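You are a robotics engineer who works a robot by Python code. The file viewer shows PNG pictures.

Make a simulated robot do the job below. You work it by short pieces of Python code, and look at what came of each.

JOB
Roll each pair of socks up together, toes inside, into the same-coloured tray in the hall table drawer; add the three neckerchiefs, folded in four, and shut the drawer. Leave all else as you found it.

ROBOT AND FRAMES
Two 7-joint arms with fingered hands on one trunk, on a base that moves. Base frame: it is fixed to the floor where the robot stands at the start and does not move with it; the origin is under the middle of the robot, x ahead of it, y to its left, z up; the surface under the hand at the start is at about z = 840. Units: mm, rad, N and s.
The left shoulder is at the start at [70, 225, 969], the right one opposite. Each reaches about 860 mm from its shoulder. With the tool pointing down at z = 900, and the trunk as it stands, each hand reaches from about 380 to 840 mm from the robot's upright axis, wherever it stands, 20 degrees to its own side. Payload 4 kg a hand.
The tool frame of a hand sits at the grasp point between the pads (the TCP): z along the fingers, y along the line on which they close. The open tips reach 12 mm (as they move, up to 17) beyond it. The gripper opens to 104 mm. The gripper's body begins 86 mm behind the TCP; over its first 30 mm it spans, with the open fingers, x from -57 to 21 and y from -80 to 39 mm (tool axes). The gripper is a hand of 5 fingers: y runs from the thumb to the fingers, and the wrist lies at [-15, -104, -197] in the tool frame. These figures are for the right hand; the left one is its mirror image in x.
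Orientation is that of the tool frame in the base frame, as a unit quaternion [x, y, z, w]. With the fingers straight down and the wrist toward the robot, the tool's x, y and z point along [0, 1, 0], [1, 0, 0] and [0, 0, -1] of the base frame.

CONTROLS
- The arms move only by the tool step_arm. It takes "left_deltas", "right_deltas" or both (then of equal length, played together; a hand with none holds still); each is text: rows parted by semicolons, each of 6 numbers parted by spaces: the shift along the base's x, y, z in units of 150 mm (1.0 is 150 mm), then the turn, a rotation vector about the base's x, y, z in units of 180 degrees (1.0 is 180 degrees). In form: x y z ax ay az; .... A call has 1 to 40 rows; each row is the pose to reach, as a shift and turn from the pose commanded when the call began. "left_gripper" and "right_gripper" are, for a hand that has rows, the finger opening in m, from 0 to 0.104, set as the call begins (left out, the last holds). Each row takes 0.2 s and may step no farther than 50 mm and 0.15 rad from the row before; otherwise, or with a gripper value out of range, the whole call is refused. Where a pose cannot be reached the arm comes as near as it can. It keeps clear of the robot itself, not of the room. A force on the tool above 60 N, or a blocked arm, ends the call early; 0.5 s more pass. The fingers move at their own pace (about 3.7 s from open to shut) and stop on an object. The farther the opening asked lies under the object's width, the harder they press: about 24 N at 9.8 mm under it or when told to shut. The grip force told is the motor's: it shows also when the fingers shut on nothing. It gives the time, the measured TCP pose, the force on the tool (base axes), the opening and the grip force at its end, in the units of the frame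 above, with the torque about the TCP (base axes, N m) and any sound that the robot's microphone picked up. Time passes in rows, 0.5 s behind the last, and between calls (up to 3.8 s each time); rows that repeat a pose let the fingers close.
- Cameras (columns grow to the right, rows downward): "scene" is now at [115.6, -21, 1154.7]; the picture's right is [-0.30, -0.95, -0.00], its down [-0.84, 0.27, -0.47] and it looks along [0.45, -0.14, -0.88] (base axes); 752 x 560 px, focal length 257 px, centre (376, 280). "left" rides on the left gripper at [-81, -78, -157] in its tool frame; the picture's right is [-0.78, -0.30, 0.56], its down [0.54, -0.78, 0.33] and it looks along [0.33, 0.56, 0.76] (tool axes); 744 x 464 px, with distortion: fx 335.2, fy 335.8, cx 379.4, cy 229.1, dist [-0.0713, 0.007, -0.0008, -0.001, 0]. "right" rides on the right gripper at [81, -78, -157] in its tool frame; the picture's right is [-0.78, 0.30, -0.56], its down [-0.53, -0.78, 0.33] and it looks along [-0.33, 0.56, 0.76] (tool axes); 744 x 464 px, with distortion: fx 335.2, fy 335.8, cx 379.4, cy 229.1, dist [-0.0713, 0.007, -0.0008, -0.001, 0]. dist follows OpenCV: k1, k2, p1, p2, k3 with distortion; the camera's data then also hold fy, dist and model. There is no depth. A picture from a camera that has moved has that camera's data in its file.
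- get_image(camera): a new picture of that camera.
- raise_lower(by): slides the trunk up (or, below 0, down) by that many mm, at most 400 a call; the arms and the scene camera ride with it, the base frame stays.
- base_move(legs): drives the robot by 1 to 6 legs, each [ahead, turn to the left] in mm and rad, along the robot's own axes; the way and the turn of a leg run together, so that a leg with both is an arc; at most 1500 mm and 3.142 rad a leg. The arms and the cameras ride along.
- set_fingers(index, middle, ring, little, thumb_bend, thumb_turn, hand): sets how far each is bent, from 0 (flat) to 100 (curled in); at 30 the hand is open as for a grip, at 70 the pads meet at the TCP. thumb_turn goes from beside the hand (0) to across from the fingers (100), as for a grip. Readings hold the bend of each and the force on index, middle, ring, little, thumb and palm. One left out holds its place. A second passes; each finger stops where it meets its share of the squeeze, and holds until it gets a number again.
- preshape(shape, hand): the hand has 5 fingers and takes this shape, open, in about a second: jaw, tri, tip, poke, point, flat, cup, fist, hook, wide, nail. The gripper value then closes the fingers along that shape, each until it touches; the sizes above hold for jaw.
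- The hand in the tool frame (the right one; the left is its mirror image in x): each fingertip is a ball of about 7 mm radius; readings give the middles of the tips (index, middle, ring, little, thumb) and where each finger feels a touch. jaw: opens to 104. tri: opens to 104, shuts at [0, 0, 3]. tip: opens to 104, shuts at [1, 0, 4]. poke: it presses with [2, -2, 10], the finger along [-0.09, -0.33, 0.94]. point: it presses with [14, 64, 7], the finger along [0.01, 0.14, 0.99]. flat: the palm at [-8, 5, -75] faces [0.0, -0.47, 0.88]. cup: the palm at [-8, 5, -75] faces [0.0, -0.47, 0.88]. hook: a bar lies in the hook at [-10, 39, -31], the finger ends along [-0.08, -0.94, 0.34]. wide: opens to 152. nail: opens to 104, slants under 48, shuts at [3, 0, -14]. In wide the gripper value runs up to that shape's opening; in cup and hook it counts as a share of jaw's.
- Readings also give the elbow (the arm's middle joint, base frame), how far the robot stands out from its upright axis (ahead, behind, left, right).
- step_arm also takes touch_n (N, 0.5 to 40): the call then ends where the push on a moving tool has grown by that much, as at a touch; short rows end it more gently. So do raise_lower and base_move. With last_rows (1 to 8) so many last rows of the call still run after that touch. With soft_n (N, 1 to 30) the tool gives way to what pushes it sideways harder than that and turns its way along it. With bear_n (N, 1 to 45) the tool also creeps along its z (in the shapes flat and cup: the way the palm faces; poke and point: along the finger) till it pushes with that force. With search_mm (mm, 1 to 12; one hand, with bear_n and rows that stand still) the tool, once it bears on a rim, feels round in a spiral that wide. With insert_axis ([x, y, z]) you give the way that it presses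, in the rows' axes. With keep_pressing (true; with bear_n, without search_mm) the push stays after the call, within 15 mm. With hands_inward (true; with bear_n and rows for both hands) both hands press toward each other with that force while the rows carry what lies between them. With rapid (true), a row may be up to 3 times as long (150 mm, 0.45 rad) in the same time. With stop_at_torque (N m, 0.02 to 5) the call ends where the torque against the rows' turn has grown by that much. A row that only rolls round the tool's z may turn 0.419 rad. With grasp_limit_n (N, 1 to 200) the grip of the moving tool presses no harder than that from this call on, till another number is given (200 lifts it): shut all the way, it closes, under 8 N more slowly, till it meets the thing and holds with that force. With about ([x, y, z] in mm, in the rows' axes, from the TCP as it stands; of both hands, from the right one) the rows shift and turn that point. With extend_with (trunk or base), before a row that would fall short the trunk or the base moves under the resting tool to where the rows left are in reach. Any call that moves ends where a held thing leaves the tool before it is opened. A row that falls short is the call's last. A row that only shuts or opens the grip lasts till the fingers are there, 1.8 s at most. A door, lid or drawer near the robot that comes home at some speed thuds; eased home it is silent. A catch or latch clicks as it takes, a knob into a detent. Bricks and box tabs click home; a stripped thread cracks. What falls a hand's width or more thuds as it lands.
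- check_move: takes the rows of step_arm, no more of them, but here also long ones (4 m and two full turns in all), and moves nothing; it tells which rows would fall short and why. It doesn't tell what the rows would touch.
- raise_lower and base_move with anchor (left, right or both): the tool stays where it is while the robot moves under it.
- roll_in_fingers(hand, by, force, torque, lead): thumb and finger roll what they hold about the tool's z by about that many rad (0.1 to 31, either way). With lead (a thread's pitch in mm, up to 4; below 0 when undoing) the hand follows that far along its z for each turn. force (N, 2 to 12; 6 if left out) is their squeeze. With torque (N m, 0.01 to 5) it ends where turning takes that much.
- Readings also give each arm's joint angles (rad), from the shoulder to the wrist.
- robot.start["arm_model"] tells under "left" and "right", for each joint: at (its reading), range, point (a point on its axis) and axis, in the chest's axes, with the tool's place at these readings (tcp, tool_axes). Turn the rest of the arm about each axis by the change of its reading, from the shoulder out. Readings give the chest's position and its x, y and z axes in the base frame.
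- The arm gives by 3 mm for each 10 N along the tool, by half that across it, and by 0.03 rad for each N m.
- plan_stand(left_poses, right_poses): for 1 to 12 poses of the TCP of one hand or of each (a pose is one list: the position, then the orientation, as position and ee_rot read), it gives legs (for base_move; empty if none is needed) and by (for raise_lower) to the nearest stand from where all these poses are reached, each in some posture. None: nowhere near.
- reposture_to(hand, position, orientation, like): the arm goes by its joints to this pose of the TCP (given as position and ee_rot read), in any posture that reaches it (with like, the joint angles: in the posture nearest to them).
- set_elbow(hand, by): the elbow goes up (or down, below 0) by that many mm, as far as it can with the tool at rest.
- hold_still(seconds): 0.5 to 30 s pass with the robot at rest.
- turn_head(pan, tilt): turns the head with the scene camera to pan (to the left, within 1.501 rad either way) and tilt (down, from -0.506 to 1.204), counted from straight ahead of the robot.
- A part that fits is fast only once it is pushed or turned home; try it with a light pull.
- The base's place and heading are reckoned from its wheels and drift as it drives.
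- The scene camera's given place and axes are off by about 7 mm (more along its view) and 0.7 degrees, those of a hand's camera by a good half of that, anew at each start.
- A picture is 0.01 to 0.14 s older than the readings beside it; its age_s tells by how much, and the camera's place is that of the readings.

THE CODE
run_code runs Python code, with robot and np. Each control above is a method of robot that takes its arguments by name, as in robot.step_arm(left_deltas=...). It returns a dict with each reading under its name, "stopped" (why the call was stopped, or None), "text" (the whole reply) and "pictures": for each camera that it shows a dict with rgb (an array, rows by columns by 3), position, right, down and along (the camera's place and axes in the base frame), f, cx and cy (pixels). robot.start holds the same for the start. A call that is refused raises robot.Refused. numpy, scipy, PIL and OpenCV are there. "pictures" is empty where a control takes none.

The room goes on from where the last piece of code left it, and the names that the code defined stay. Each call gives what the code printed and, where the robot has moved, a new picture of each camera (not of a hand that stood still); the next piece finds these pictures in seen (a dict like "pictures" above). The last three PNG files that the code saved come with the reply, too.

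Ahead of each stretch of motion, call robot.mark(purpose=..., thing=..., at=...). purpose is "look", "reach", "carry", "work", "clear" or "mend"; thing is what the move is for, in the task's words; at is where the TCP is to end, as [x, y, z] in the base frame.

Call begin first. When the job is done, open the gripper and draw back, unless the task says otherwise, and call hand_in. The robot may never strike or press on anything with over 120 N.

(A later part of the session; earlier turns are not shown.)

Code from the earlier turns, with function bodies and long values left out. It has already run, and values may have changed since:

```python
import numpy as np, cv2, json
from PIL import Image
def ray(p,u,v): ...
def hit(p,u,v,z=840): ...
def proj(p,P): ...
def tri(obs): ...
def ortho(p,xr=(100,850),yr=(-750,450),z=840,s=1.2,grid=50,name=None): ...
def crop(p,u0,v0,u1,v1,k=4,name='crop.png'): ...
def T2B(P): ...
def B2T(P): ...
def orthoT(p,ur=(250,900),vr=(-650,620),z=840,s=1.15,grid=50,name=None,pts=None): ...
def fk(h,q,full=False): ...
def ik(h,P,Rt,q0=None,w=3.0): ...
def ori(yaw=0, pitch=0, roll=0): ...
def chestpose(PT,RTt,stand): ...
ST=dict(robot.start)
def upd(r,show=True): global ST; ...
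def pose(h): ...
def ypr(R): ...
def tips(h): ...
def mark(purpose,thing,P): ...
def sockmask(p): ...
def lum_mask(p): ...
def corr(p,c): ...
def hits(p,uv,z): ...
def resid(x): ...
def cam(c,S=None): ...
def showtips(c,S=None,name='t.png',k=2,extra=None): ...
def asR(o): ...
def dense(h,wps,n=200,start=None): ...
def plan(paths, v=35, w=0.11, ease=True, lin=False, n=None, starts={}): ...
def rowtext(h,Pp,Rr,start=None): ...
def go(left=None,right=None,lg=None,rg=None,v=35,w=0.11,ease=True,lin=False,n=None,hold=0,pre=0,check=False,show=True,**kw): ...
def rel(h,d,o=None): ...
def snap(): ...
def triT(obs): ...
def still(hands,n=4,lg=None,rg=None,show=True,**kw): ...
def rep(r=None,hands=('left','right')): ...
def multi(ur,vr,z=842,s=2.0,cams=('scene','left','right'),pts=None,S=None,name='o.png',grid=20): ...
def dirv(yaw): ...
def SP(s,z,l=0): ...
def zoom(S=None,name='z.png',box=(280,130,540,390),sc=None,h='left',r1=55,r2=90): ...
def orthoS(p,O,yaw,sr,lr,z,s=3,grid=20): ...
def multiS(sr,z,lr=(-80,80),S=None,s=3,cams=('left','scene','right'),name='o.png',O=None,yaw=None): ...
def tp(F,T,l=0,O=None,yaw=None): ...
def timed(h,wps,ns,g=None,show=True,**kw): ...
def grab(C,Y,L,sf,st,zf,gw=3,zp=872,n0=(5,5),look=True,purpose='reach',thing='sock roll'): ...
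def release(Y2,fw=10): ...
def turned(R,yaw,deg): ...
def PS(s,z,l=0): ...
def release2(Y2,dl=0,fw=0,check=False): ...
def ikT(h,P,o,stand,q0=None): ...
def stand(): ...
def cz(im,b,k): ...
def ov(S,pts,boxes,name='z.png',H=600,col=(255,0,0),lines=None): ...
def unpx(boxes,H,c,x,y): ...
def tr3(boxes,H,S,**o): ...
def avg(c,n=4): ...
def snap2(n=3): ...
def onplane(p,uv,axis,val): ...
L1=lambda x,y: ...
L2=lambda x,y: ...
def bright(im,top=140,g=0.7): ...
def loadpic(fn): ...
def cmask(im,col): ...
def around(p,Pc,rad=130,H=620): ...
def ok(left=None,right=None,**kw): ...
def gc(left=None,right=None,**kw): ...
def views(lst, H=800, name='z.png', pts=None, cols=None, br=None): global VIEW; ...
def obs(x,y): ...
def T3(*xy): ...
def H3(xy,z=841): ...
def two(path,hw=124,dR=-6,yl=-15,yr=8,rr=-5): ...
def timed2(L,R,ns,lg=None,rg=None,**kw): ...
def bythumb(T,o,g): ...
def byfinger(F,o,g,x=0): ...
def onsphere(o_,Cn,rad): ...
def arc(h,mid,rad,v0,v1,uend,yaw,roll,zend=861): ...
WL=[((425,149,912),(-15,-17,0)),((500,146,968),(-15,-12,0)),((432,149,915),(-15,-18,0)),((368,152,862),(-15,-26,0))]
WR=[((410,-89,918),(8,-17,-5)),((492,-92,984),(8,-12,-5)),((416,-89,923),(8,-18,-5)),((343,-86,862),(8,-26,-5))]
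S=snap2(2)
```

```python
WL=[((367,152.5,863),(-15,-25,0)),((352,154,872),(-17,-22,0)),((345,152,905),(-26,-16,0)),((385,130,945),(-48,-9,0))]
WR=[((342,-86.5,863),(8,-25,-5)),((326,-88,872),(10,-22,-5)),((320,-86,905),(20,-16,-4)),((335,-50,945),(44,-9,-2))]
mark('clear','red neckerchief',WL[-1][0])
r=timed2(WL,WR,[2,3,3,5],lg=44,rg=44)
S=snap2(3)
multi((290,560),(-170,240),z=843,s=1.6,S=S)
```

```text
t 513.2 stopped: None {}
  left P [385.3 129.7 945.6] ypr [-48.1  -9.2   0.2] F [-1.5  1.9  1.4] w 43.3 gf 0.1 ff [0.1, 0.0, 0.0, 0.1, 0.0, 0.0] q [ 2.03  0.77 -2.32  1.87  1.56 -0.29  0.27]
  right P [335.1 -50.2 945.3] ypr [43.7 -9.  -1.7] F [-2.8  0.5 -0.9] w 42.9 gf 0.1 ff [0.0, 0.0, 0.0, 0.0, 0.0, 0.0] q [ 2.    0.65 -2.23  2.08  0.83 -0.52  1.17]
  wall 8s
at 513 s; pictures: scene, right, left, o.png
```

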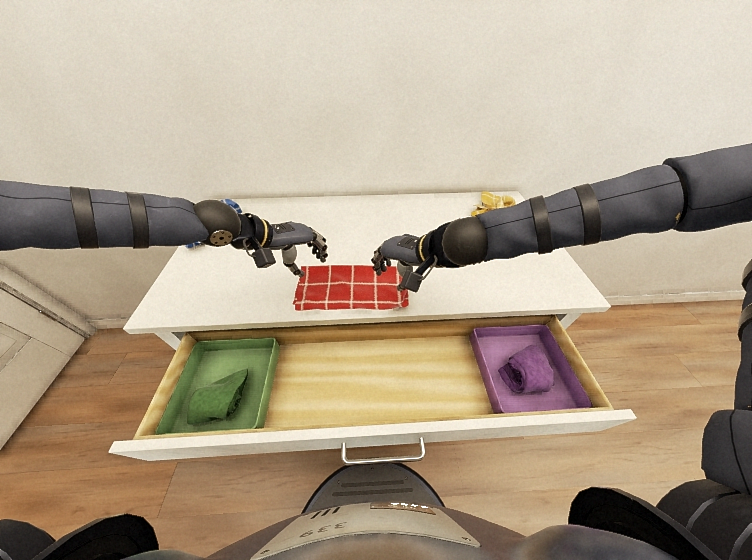

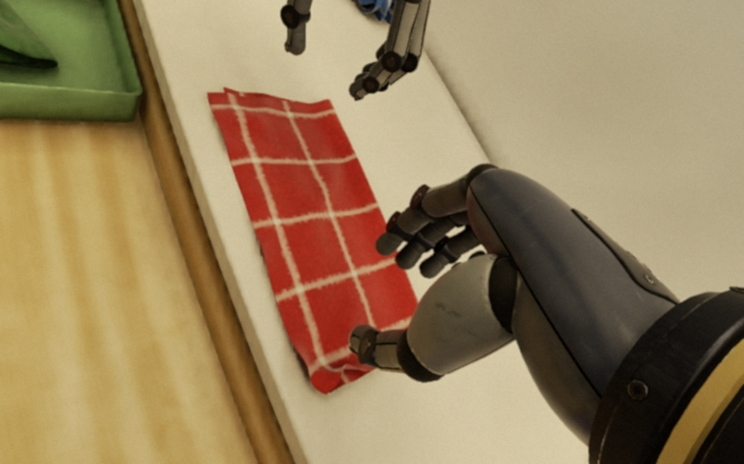

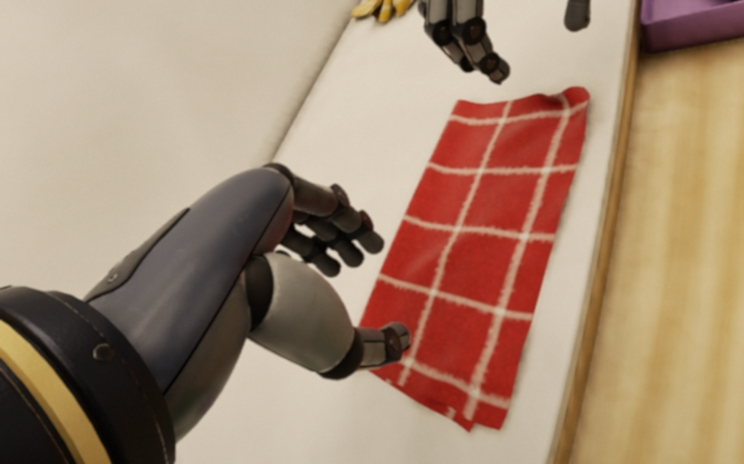

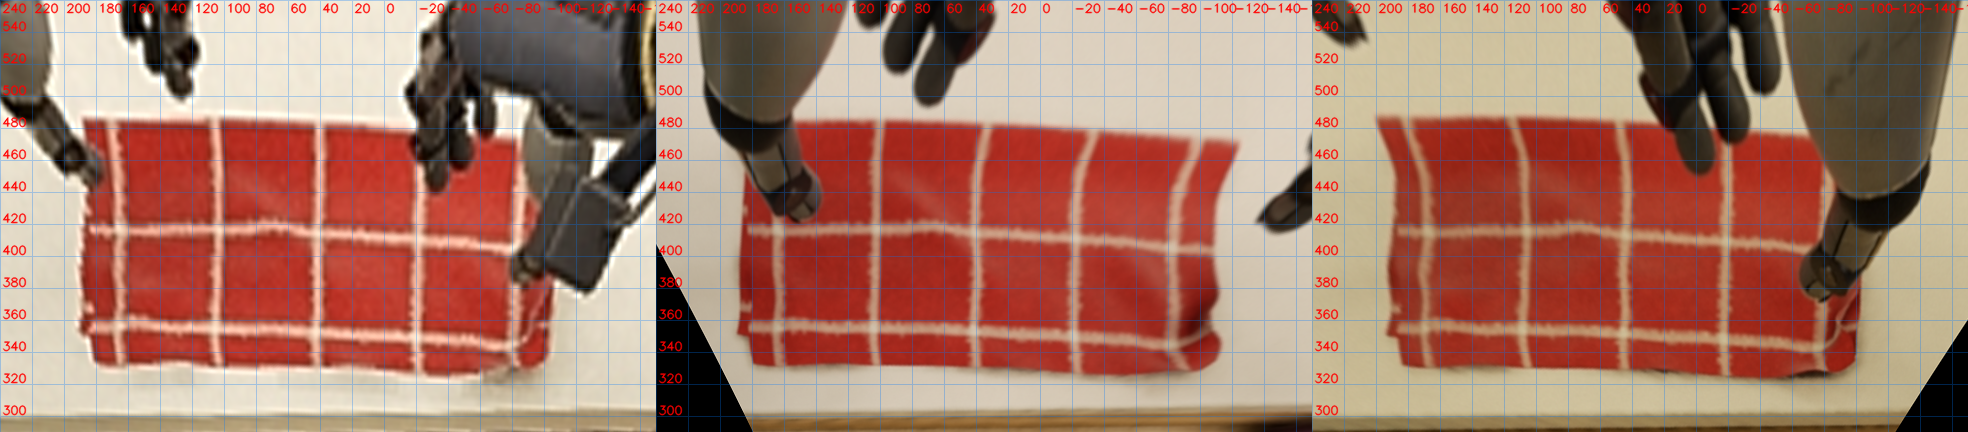

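```python
for h in ('left','right'):
    P,R=pose(h);print(h,((tips(h)-P)@R).round(1).tolist())
oLf=(-90,-2,0);oRf=(90,-2,0)
print(ok(left=[((440,75,915),(-75,-4,0)),((464,39,870),oLf),((464,39,853),oLf)],right=[((352,12,915),(72,-4,0)),((364,44,870),oRf),((364,44,853),oRf)]))
```

```text
left [[-5.9, 29.3, 4.2], [10.8, 28.7, 3.6], [27.1, 30.8, 1.0], [42.5, 32.7, -11.8], [-0.1, -30.4, 3.1]]
right [[6.2, 28.6, 4.0], [-10.3, 29.2, 3.9], [-27.9, 30.1, -0.0], [-42.6, 31.7, -12.5], [0.1, -29.8, 2.9]]
True
at 513 s; pictures: scene
```

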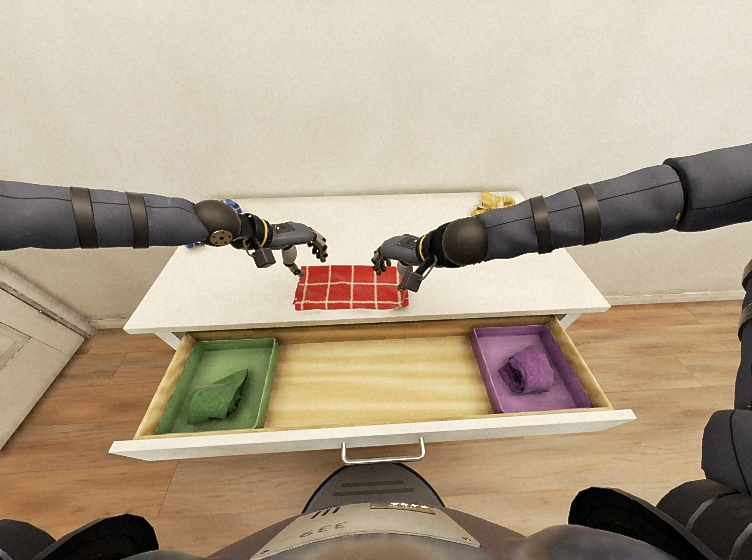

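```python
oLf=(-90,-1.3,0);oRf=(90,-1.3,0)
mark('reach','red neckerchief',(463,39,853))
r=gc(left=[((442,72,912),(-76,-4,0)),((462,40,872),oLf),((463,39,857),oLf)],right=[((352,14,912),(73,-4,0)),((363,43,872),oRf),((364,44,857),oRf)],v=25,w=0.11)
r=still(['left','right'],n=3,bear_n=7)
for h in ('left','right'): print(tips(h).round(1).tolist())
S=snap2(2)
multi((290,560),(-170,240),z=843,s=1.6,S=S)
```

```text
t 515.7 stopped: None {}
  left P [462.7  39.4 856.5] ypr [-90.   -1.1  -0.2] F [-1.8  0.5  1.4] w 43.3 gf 0.1 ff [0.1, 0.1, 0.0, 0.0, 0.1, 0.1] q [ 1.44  0.27 -1.71  0.86  2.23 -1.04 -1.23]
  right P [363.5  44.1 856. ] ypr [90.  -1.3 -0.2] F [-2.5  1.1 -0.7] w 42.9 gf 0.1 ff [0.1, 0.0, 0.1, 0.1, 0.0, 0.1] q [ 1.53  0.33 -1.87  1.38  2.08 -0.71 -0.8 ]
  rows 10 wall 4s
t 516.8 stopped: None {'left_mean force': [-0.85, 0.64, 2.23], 'right_mean force': [-2.53, 0.44, 4.38]}
  left P [461.9  38.9 853.9] ypr [-89.9  -1.2   0. ] F [-0.6  0.   2.9] w 43.7 gf 0.0 ff [0.0, 0.0, 0.0, 0.0, 0.1, 0.1] q [ 1.43  0.27 -1.71  0.85  2.22 -1.03 -1.23]
  right P [363.7  44.5 853.2] ypr [89.7 -1.  -0.4] F [-2.7 -0.9  9.7] w 44.1 gf 0.0 ff [0.1, 0.1, 0.0, 0.1, 0.0, 0.1] q [ 1.52  0.33 -1.87  1.37  2.07 -0.71 -0.8 ]
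  wall 4s
[[456.0, 9.5, 850.3], [472.7, 10.1, 850.9], [489.0, 8.1, 853.5], [504.4, 6.5, 866.4], [461.7, 69.2, 850.2]]
[[357.6, 73.2, 849.6], [374.1, 73.8, 849.9], [391.7, 74.5, 853.9], [406.3, 75.8, 866.6], [363.4, 13.4, 850.0]]
at 517 s; pictures: scene, right, left, o.png
```

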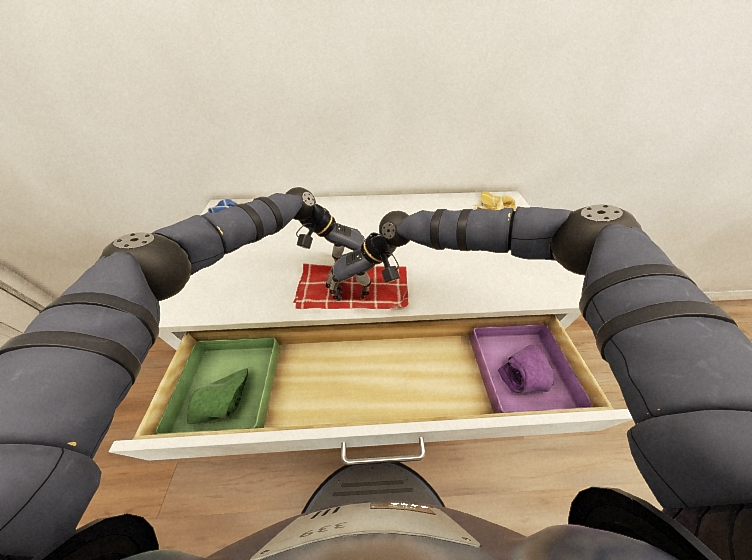

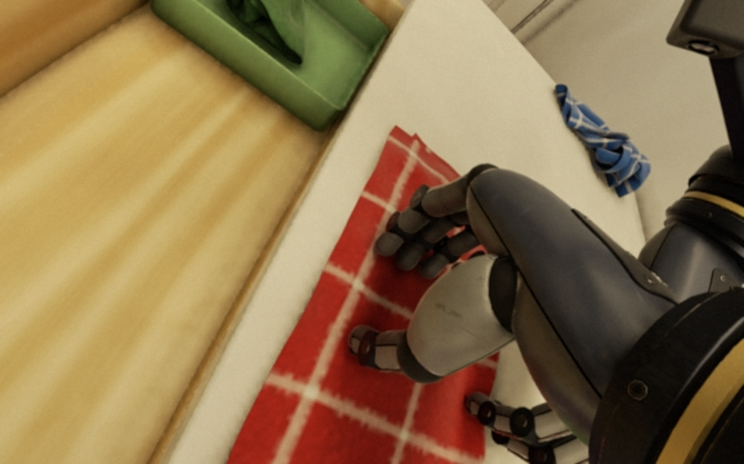

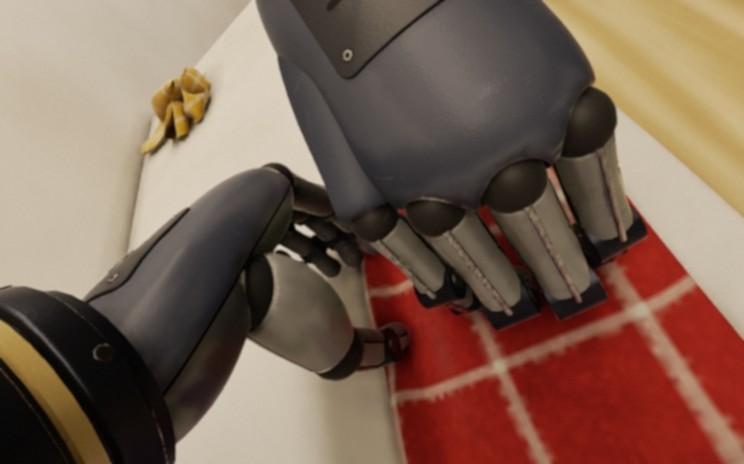

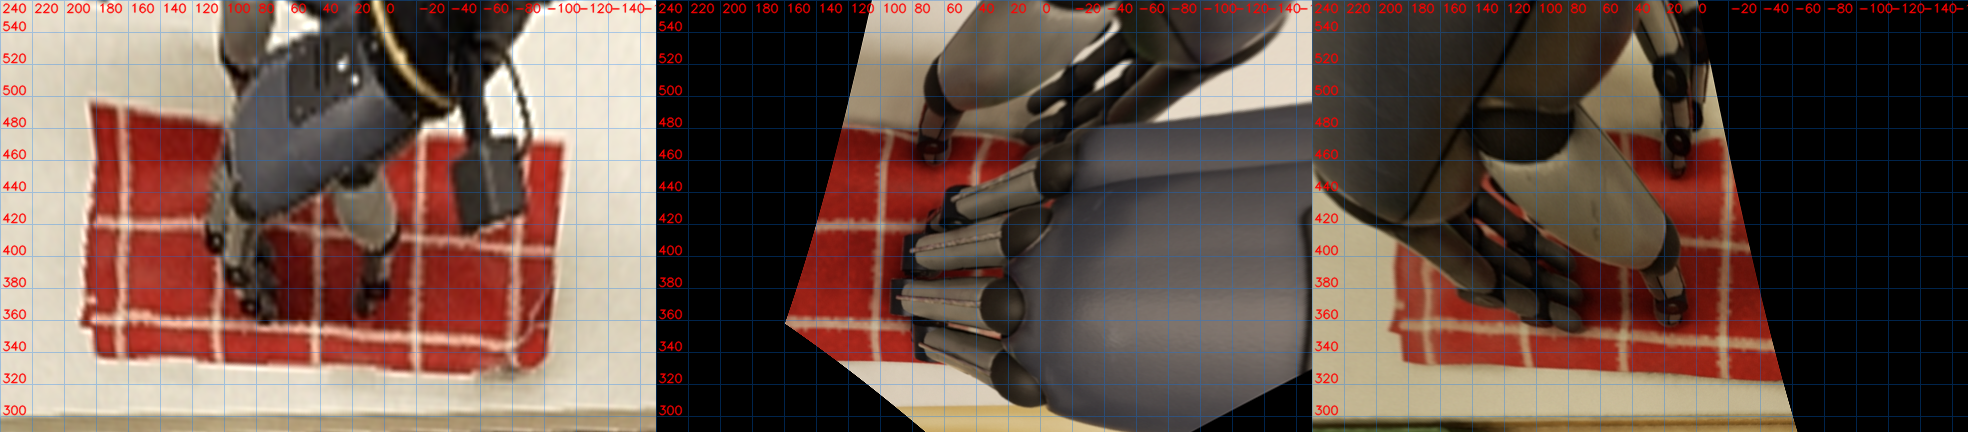

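```python
mark('work','red neckerchief',(463,39,852))
r=still(['left','right'],n=3,bear_n=9)
for h in ('left','right'): print(tips(h).round(1).tolist())
print(r['text'][:1500])
```

```text
t 517.6 stopped: None {'left_mean force': [-0.82, 0.87, 5.78], 'right_mean force': [-3.16, -0.32, 8.49]}
  left P [462.   38.9 852.9] ypr [-89.9  -1.    0. ] F [-1.3  0.6  8.2] w 44.5 gf 0.1 ff [0.1, 0.0, 0.0, 0.0, 0.0, 0.0] q [ 1.42  0.27 -1.71  0.84  2.22 -1.03 -1.23]
  right P [363.5  44.4 853.1] ypr [89.7 -0.9 -0.5] F [-3.5 -1.6  7.5] w 44.1 gf 0.0 ff [0.1, 0.0, 0.0, 0.0, 0.0, 0.1] q [ 1.52  0.32 -1.87  1.37  2.07 -0.71 -0.8 ]
  wall 4s
[[456.1, 9.5, 849.2], [472.8, 10.1, 849.8], [489.1, 8.1, 852.5], [504.5, 6.5, 865.3], [461.8, 69.2, 849.2]]
[[357.5, 73.1, 849.5], [374.0, 73.6, 849.7], [391.6, 74.4, 853.8], [406.2, 75.7, 866.4], [363.0, 14.7, 849.6]]
time: 517.6
left_position: [456.1, -83.0, 852.9]
left_ee_rot: [0.991, -0.131, -0.001, 0.009]
left_wrist_force: [-1.1, 0.9, 8.2]
left_mean force: [-0.82, 0.87, 5.78]
left_moment: [0.2, -0.36, 0.14]
left_width: 44.5
left_grip_force: 0.1
left_shape: jaw
left_bend: [53.0, 53.0, 53.0, 53.0, 53.0, 100.0]
left_finger forces: [0.1, 0.0, 0.0, 0.0, 0.0, 0.0]
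left_fingertips: [[-5.9, 29.3, 4.2], [10.8, 28.7, 3.6], [27.1, 30.8, 1.0], [42.5, 32.7, -11.8], [-0.1, -30.4, 3.1]]
left_joint angles: [1.424, 0.269, -1.71, 0.845, 2.222, -1.035, -1.23]
left_elbow: [286.0, 231.0, 1117.0]
right_position: [362.5, -52.0, 853.1]
right_ee_rot: [0.134, 0.991, 0.007, 0.005]
right_wrist_force: [-3.8, -0.6, 7.5]
right_mean force: [-3.16, -0.32, 8.49]
right_moment: [-0.24, -0.28, -0.03]
right_width: 44.1
right_grip_force: 0.0
right_shape: jaw
right_bend: [53.0, 53.0, 53.0, 53.0, 53.0, 100.0]
right_finger forces: [0.1, 0.0, 0.0, 0.0, 0.0, 0.1]
right_fingertips: [[6.2, 28.6, 4.0], [-10.3, 29.2, 3.9], [-27.9, 30.1, 0.0], [-42.6, 31.7, -12.5], [0.4, -29.7, 3.0]]
right_joint angles: [1.522, 0.325, -1.873, 1.368, 2.068, -0.714, -0.801]
right_elbow: [126.0, -353.0, 1144.9]
left joints allow a turn about the tool's z of: [0.349, -0.698]
right joints allow a turn about the tool's z of: [0.349, -1.396]
trunk travel left (down, up): [-662.0, 278.0]
robot x, y, heading: [-164.8, 47.7, -0.267]
stands out: [700.0, 270.0, 360.0, 390.0]
chest position: [-168.8, 50.5, 1166.6]
chest axes: [[0.9649, -0.2624, 0.002], [0.2624, 0
at 518 s; pictures: scene
```

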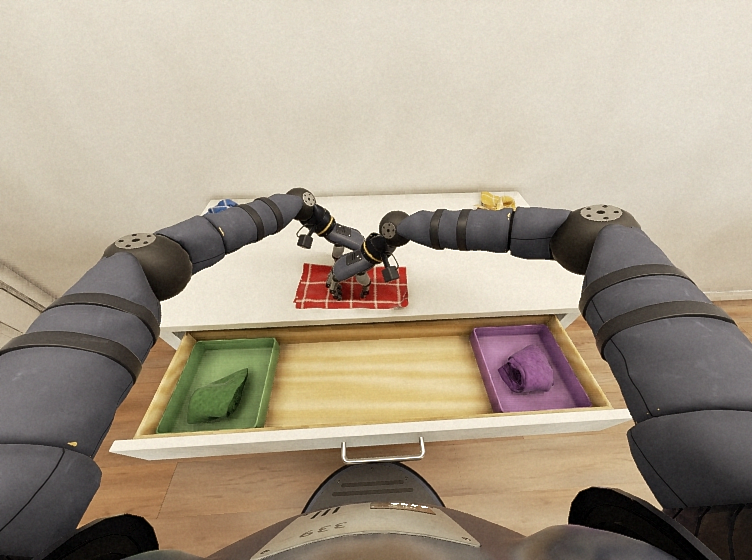

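```python
r=still(['left','right'],n=9,lg=0,rg=0,bear_n=8)
for h in ('left','right'): print(tips(h).round(1).tolist())
S=snap2(2)
multi((290,560),(-170,240),z=843,s=1.6,S=S)
```

```text
t 521.9 stopped: None {'left_mean force': [-0.24, 1.29, 7.86], 'right_mean force': [-0.52, 1.56, 7.86]}
  left P [462.   39.1 852. ] ypr [-89.9  -1.2   0. ] F [-0.4  1.1  7.7] w 0.0 gf 24.4 ff [0.0, 0.0, 0.1, 0.0, 0.0, 0.1] q [ 1.42  0.27 -1.71  0.85  2.22 -1.03 -1.23]
  right P [364.4  46.1 853.9] ypr [89.8 -1.6 -0.7] F [0.1 1.5 8.6] w 0.0 gf 23.7 ff [0.0, 0.0, 0.1, 0.0, 0.0, 0.0] q [ 1.52  0.33 -1.86  1.37  2.06 -0.71 -0.81]
  wall 25s
[[454.2, 40.9, 849.5], [470.3, 39.6, 848.4], [489.3, 40.5, 851.3], [505.4, 37.7, 864.2], [462.0, 54.0, 851.3]]
[[357.1, 49.7, 849.6], [371.8, 48.8, 849.2], [392.5, 45.8, 854.6], [407.6, 46.2, 866.6], [365.1, 36.2, 850.3]]
at 522 s; pictures: scene, right, left, o.png
```

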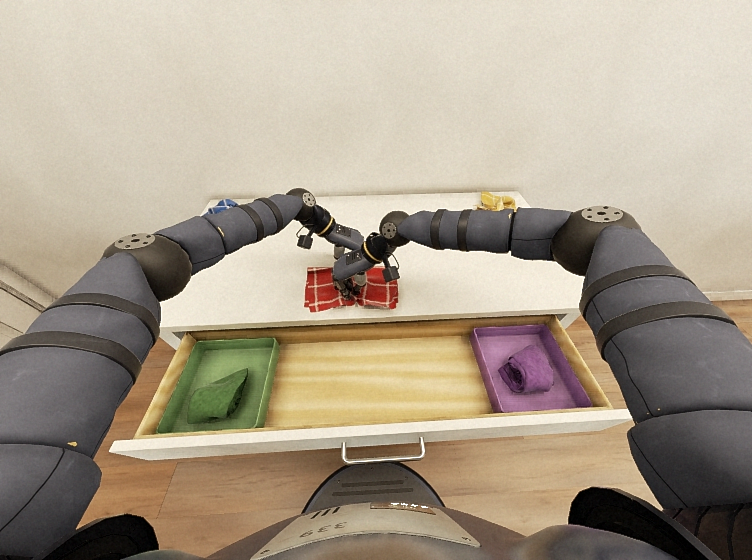

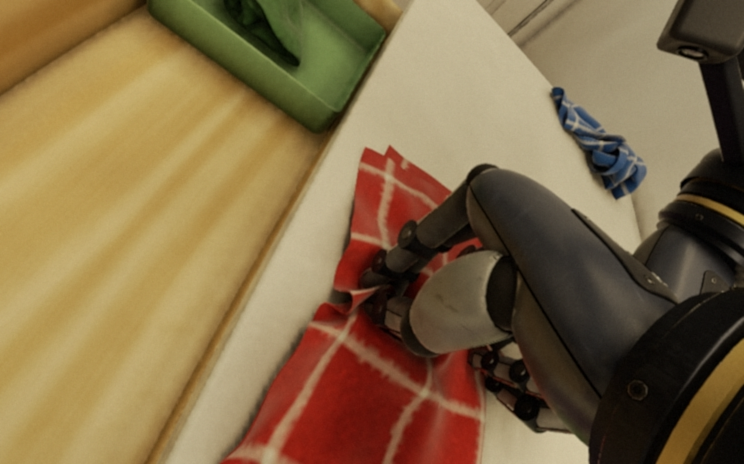

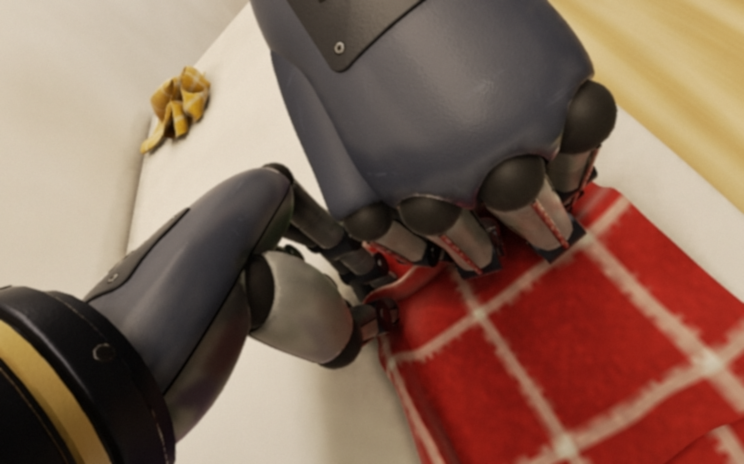

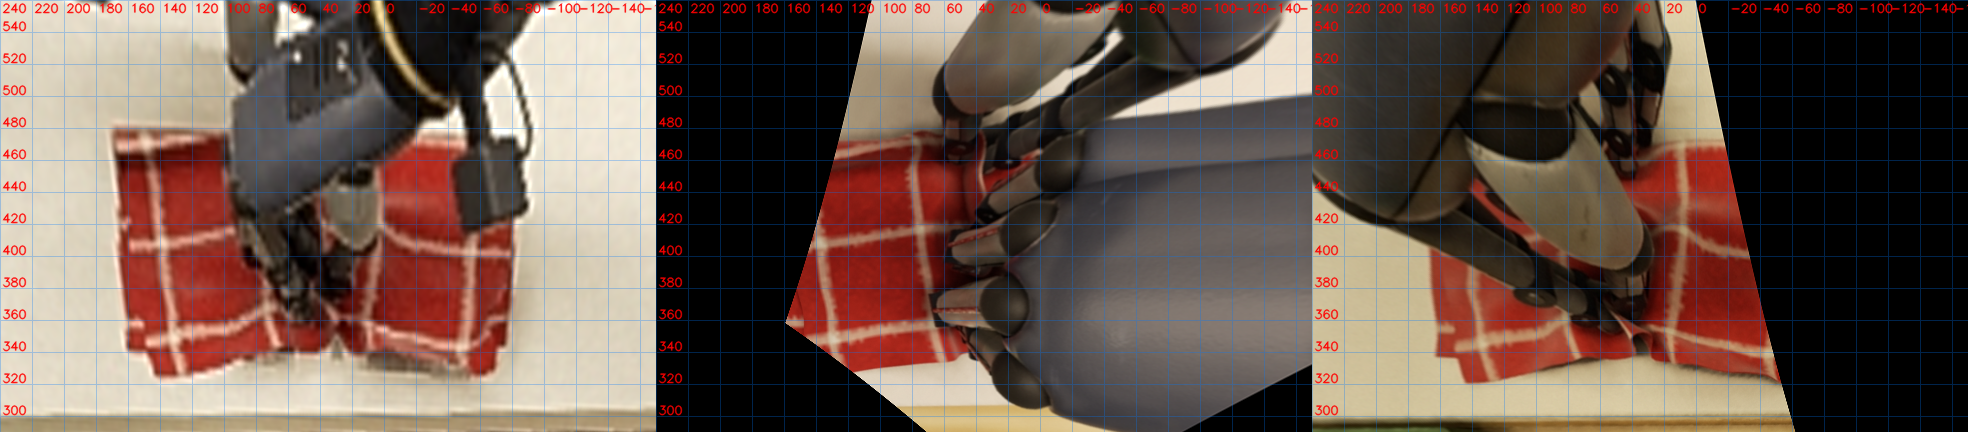

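```python
mark('carry','red neckerchief',(430,42,990))
WL=[((462,39,880),(-90,-1,0)),((455,40,945),(-90,0,0)),((430,42,990),(-90,0,0))]
WR=[((364.4,45,882),(90,-1,0)),((357.5,45,946),(90,0,0)),((332.5,45,991),(90,0,0))]
r=gc(left=WL,right=WR,v=20,w=0.11)
S=snap2(2)
views([(S[c],(380,42,925),130) for c in ('scene','left','right')],H=660,br=230)
```

```text
t 524.2 stopped: None {}
  left P [430.3  41.3 985.9] ypr [-89.8  -0.1  -0.2] F [-1.9 -0.7 -0.8] w 0.0 gf 23.8 ff [0.0, 0.1, 0.0, 0.1, 0.0, 0.0] q [ 1.68  0.41 -1.71  1.17  2.22 -1.1  -0.96]
  right P [332.1  43.6 985.4] ypr [90.1  0.   0.3] F [ 1.   2.3 -2.6] w 0.0 gf 23.9 ff [0.1, 0.0, 0.1, 0.0, 0.0, 0.1] q [ 1.79  0.4  -1.82  1.57  2.13 -0.85 -0.6 ]
  rows 9 wall 18s
at 525 s; pictures: scene, right, left, z.png
```

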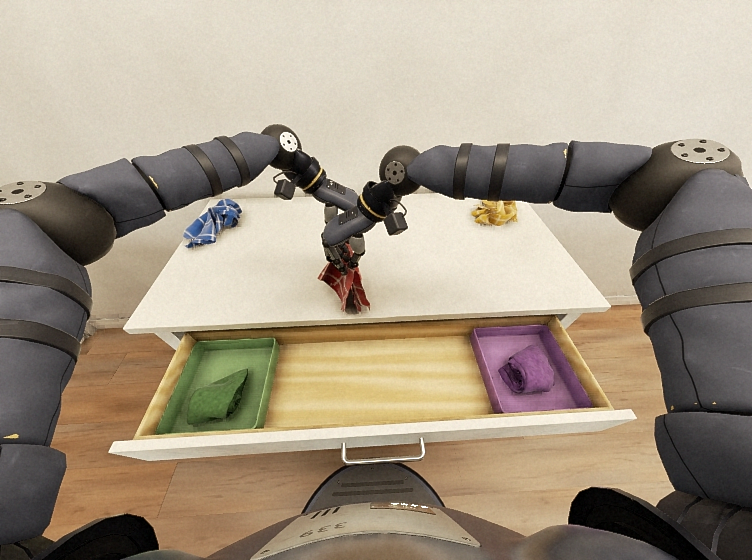

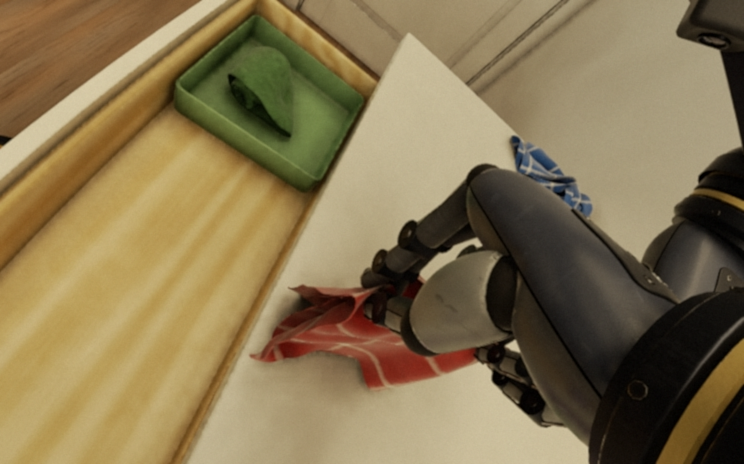

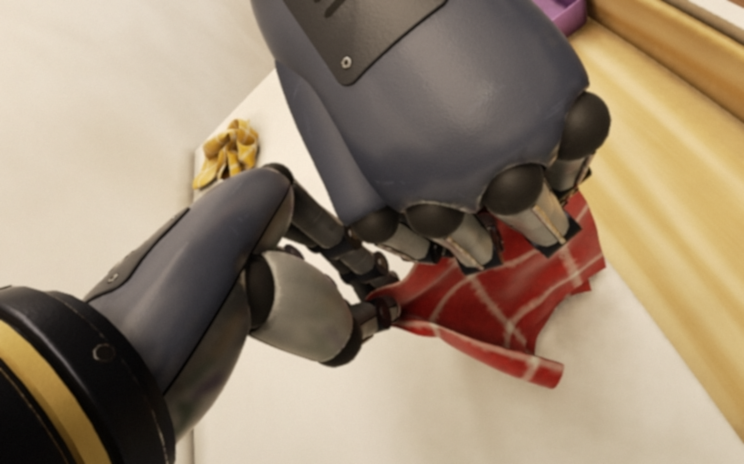

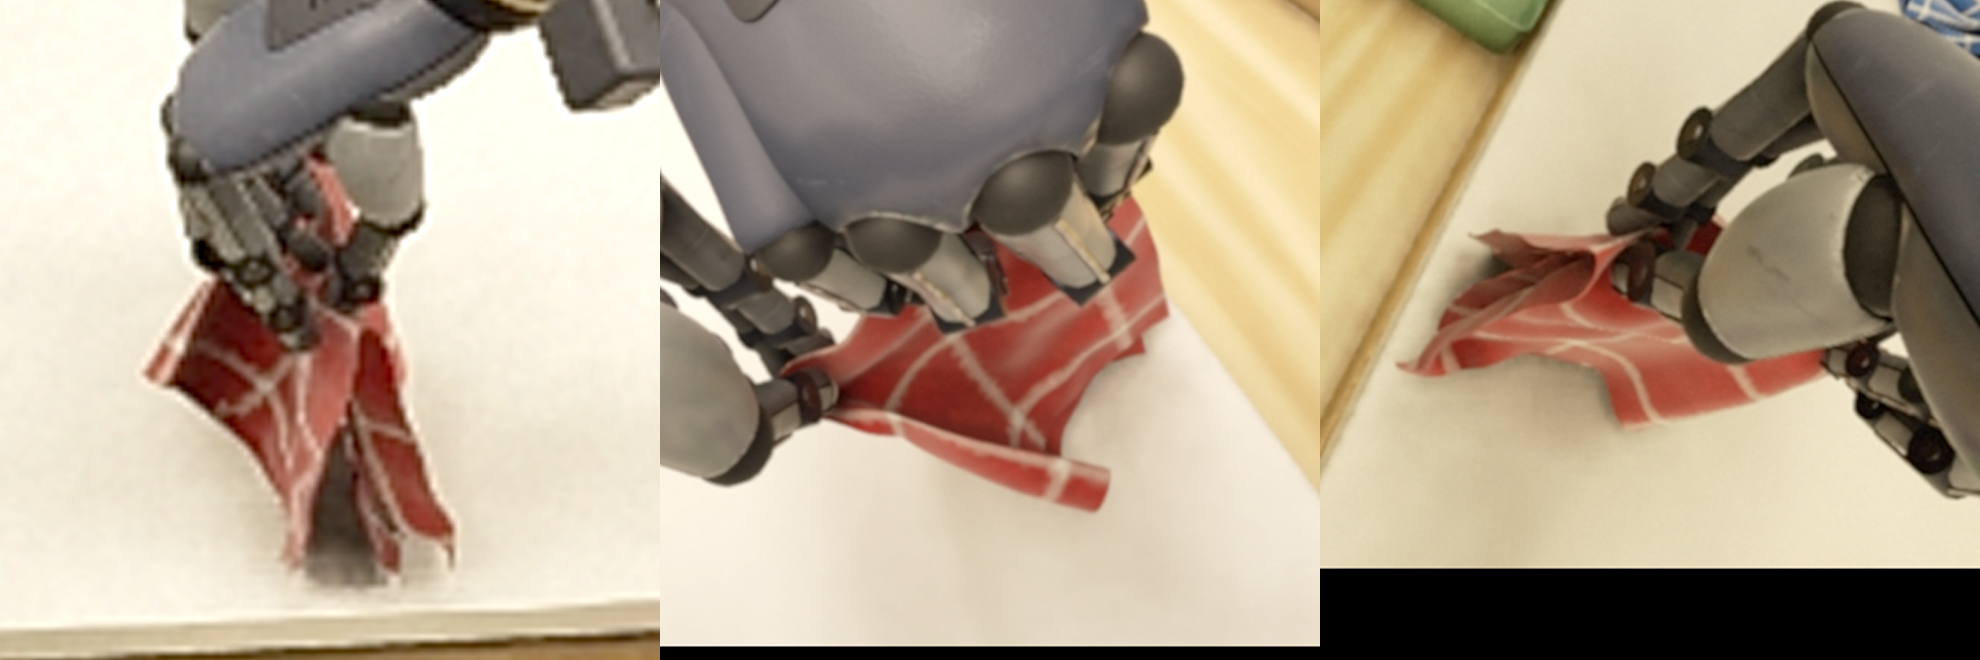

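```python
a=orthoT(cam('scene',S),(30,400),(-520,480),z=762,s=1.9,grid=20)
b=orthoT(cam('scene',S),(30,400),(-520,480),z=714,s=1.9,grid=20)
Image.fromarray(np.vstack([a,b])).save('o.png')
def face(path,du=98,rl=8):
    # path: (u_near,v,z,pitch toward -v drag)
    L=[((u+du,v,z),(-90,p,-r_*1.0)) for u,v,z,p,r_ in path]
    R=[((u,v,z),(90,-p,r_*1.0)) for u,v,z,p,r_ in path]
    return L,R
for s in (1,-1):
    print(ori(-90,0,8*s)[:,2].round(2),ori(90,0,8*s)[:,2].round(2))
print(ori(-90,10,0)[:,2].round(2),ori(90,-10,0)[:,2].round(2))
```

```text
[ 0.14  0.   -0.99] [-0.14  0.   -0.99]
[-0.14 -0.   -0.99] [ 0.14 -0.   -0.99]
[-0.    0.17 -0.98] [ 0.    0.17 -0.98]
at 525 s; pictures: o.png
```

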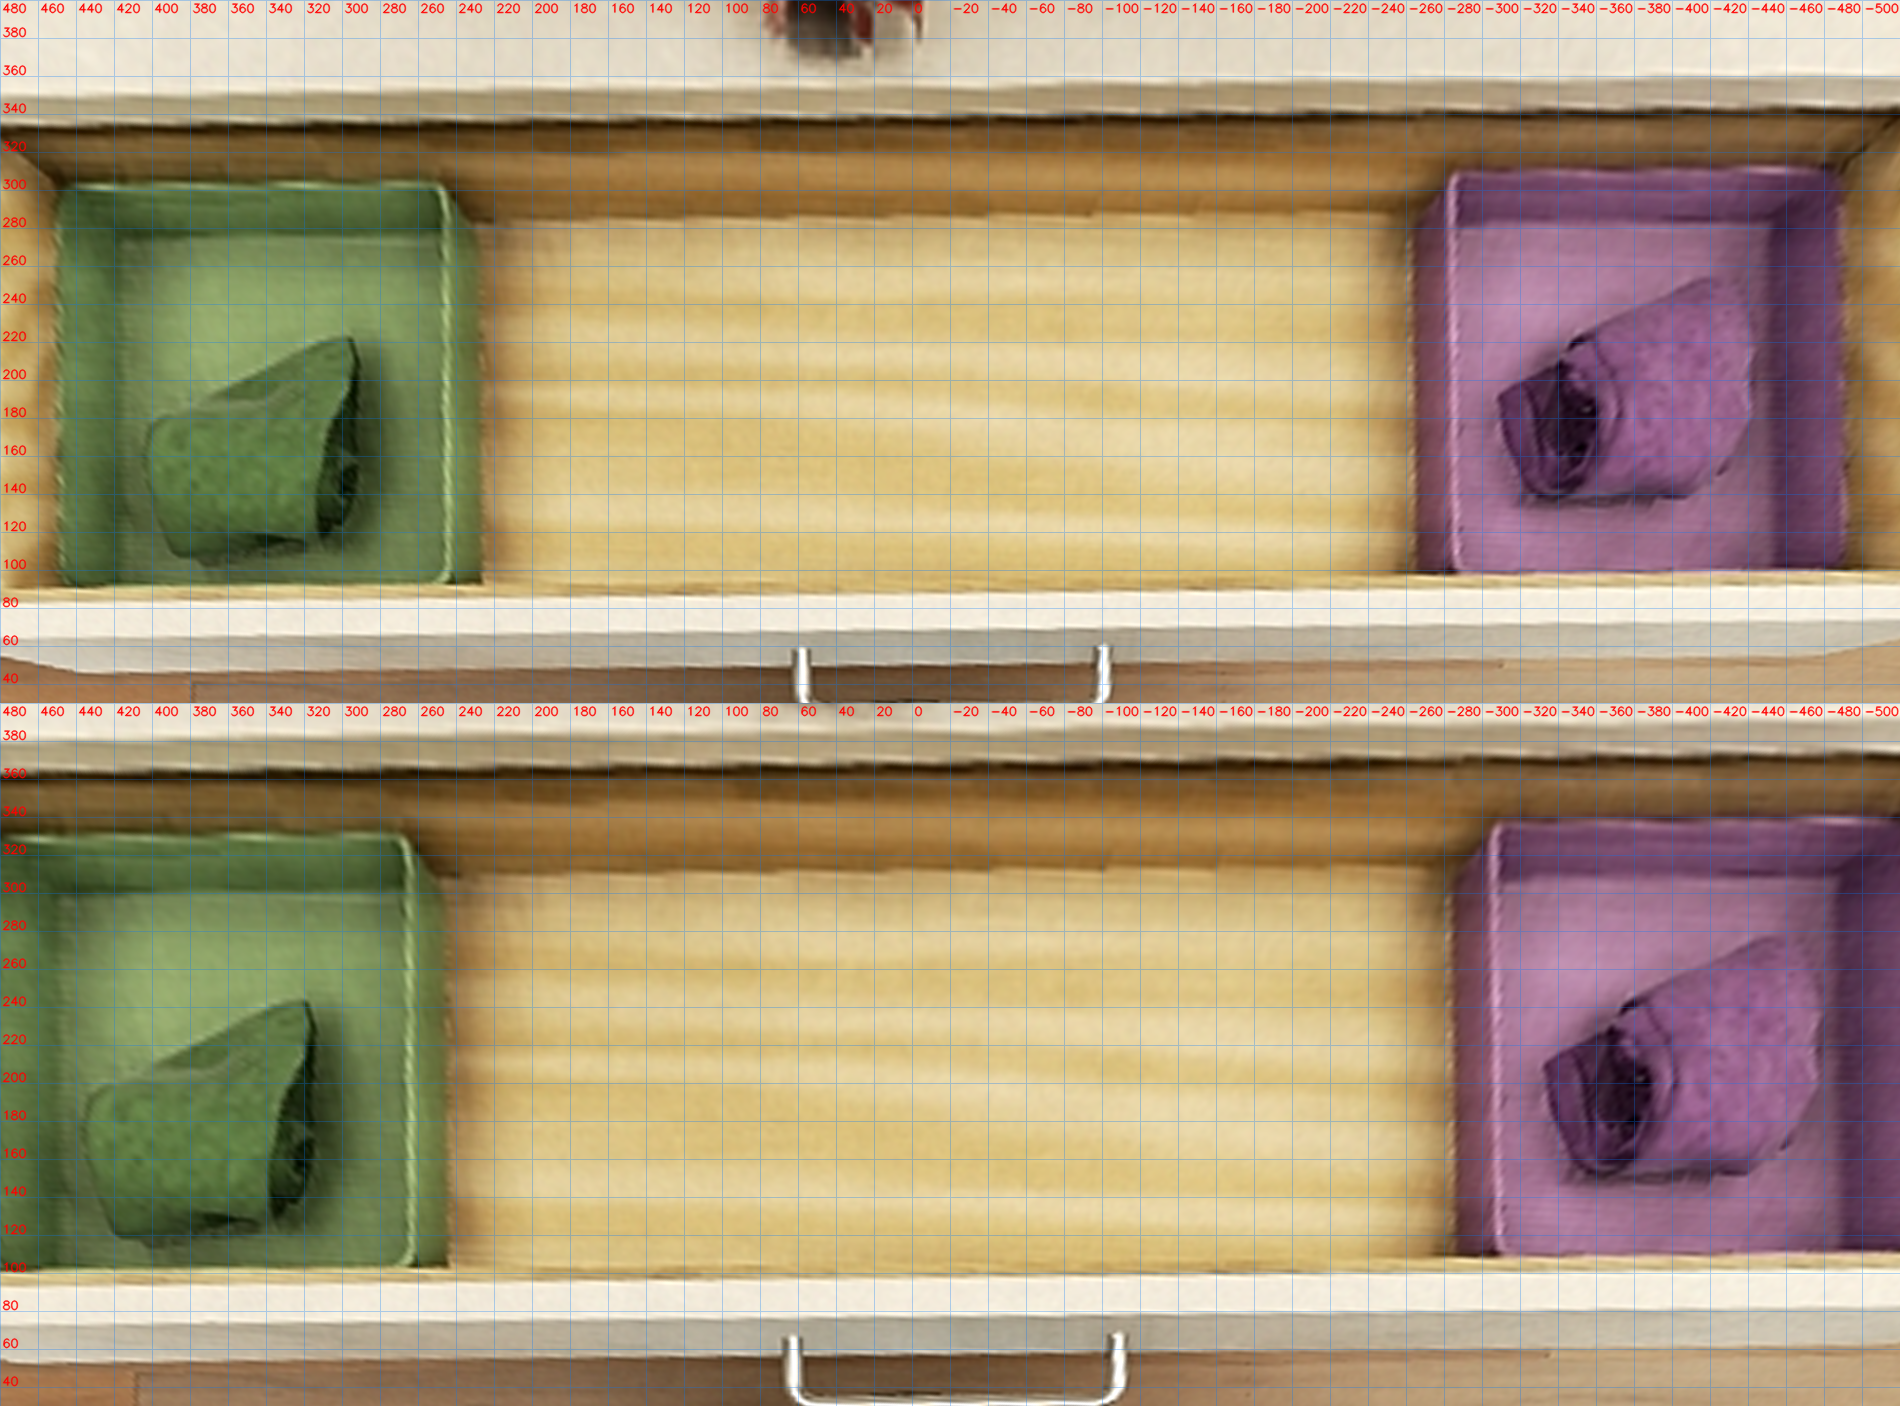

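```python
def face(path,du=98,dv=0):
    # path: (u_near,v,z,tilt(+: fingers trail toward +v),lean(+: fingers forward))
    L=[((u+du,v+dv,z),(-90,p,r_)) for u,v,z,p,r_ in path]
    R=[((u,v,z),(90,-p,-r_)) for u,v,z,p,r_ in path]
    return L,R
path=[(245,40,988,0,3),(165,25,962,0,6),(144,-5,892,2,8),(142,-50,836,5,8),(142,-120,786,7,8),(142,-180,751,7,8),(142,-222,736,6,8)]
WL,WR=face(path,dv=-2)
print(ok(left=WL,right=WR,v=24))
st=stand()
for h,W in (('left',WL),('right',WR)):
    q=ST[h+'_joint angles']
    for P,o in W:
        q,e,er,pts=ikT(h,np.array(P,float),o,st,q);print(h,P,np.round(q,2),round(e,1))
```

```text
True
left (343, 38, 988) [ 1.45  0.6  -1.34  1.67  1.77 -1.16 -0.57] 0.0
left (263, 23, 962) [ 1.35  0.67 -1.34  2.02  1.54 -1.08 -0.3 ] 0.0
left (242, -7, 892) [ 1.19  0.58 -1.38  2.04  1.24 -1.06 -0.19] 0.0
left (240, -52, 836) [ 1.08  0.4  -1.43  1.9   1.07 -1.09 -0.16] 0.0
left (240, -122, 786) [ 1.    0.16 -1.46  1.66  0.95 -1.08 -0.16] 0.0
left (240, -182, 751) [ 0.96 -0.02 -1.51  1.42  0.91 -1.01 -0.18] 0.0
left (240, -224, 736) [ 0.95 -0.15 -1.53  1.24  0.92 -0.94 -0.21] 0.0
right (245, 40, 988) [ 1.51  0.52 -1.44  1.97  1.6  -1.04 -0.15] 0.0
right (165, 25, 962) [ 1.39  0.59 -1.42  2.3   1.32 -1.08  0.12] 0.0
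right (144, -5, 892) [ 1.07  0.72 -1.4   2.4   1.04 -1.05  0.03] 0.1
right (142, -50, 836) [ 0.78  0.92 -1.31  2.37  1.01 -0.88 -0.26] 0.0
right (142, -120, 786) [ 0.57  1.14 -1.23  2.27  1.23 -0.65 -0.68] 0.0
right (142, -180, 751) [ 0.39  1.25 -1.12  2.15  1.53 -0.57 -1.1 ] 0.0
right (142, -222, 736) [ 0.18  1.29 -0.91  2.07  1.69 -0.61 -1.33] 0.0
at 525 s; pictures: scene
```

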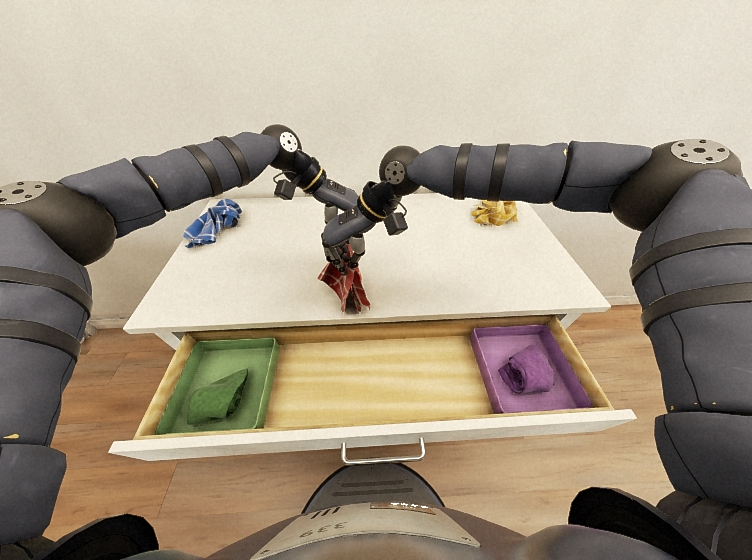

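```python
mark('carry','red neckerchief',WR[-1][0])
r=gc(left=WL,right=WR,v=25,w=0.11)
print(ST['left_elbow'],ST['right_elbow'])
S=snap2(2)
multi((70,330),(-320,60),z=716,s=1.7,S=S)
```

```text
t 530.4 stopped: None {}
  left P [ 239.9 -224.1  735.7] ypr [-90.1   6.2   7.9] F [-2.3  0.6  2.6] w 0.0 gf 23.7 ff [0.0, 0.0, 0.0, 0.1, 0.0, 0.0] q [ 1.17 -0.18 -1.83  1.23  1.14 -0.74 -0.06]
  right P [ 142.3 -222.5  735.1] ypr [89.8 -6.1 -7.6] F [-0.8  2.2  0.4] w 0.0 gf 24.0 ff [0.0, 0.1, 0.0, 0.0, 0.1, 0.1] q [ 1.26  1.3  -2.14  2.06  2.03 -0.33 -1.52]
  rows 23 wall 41s
[224.0, 98.0, 1038.0] [-148.0, -513.0, 1125.0]
at 531 s; pictures: scene, right, left, o.png
```

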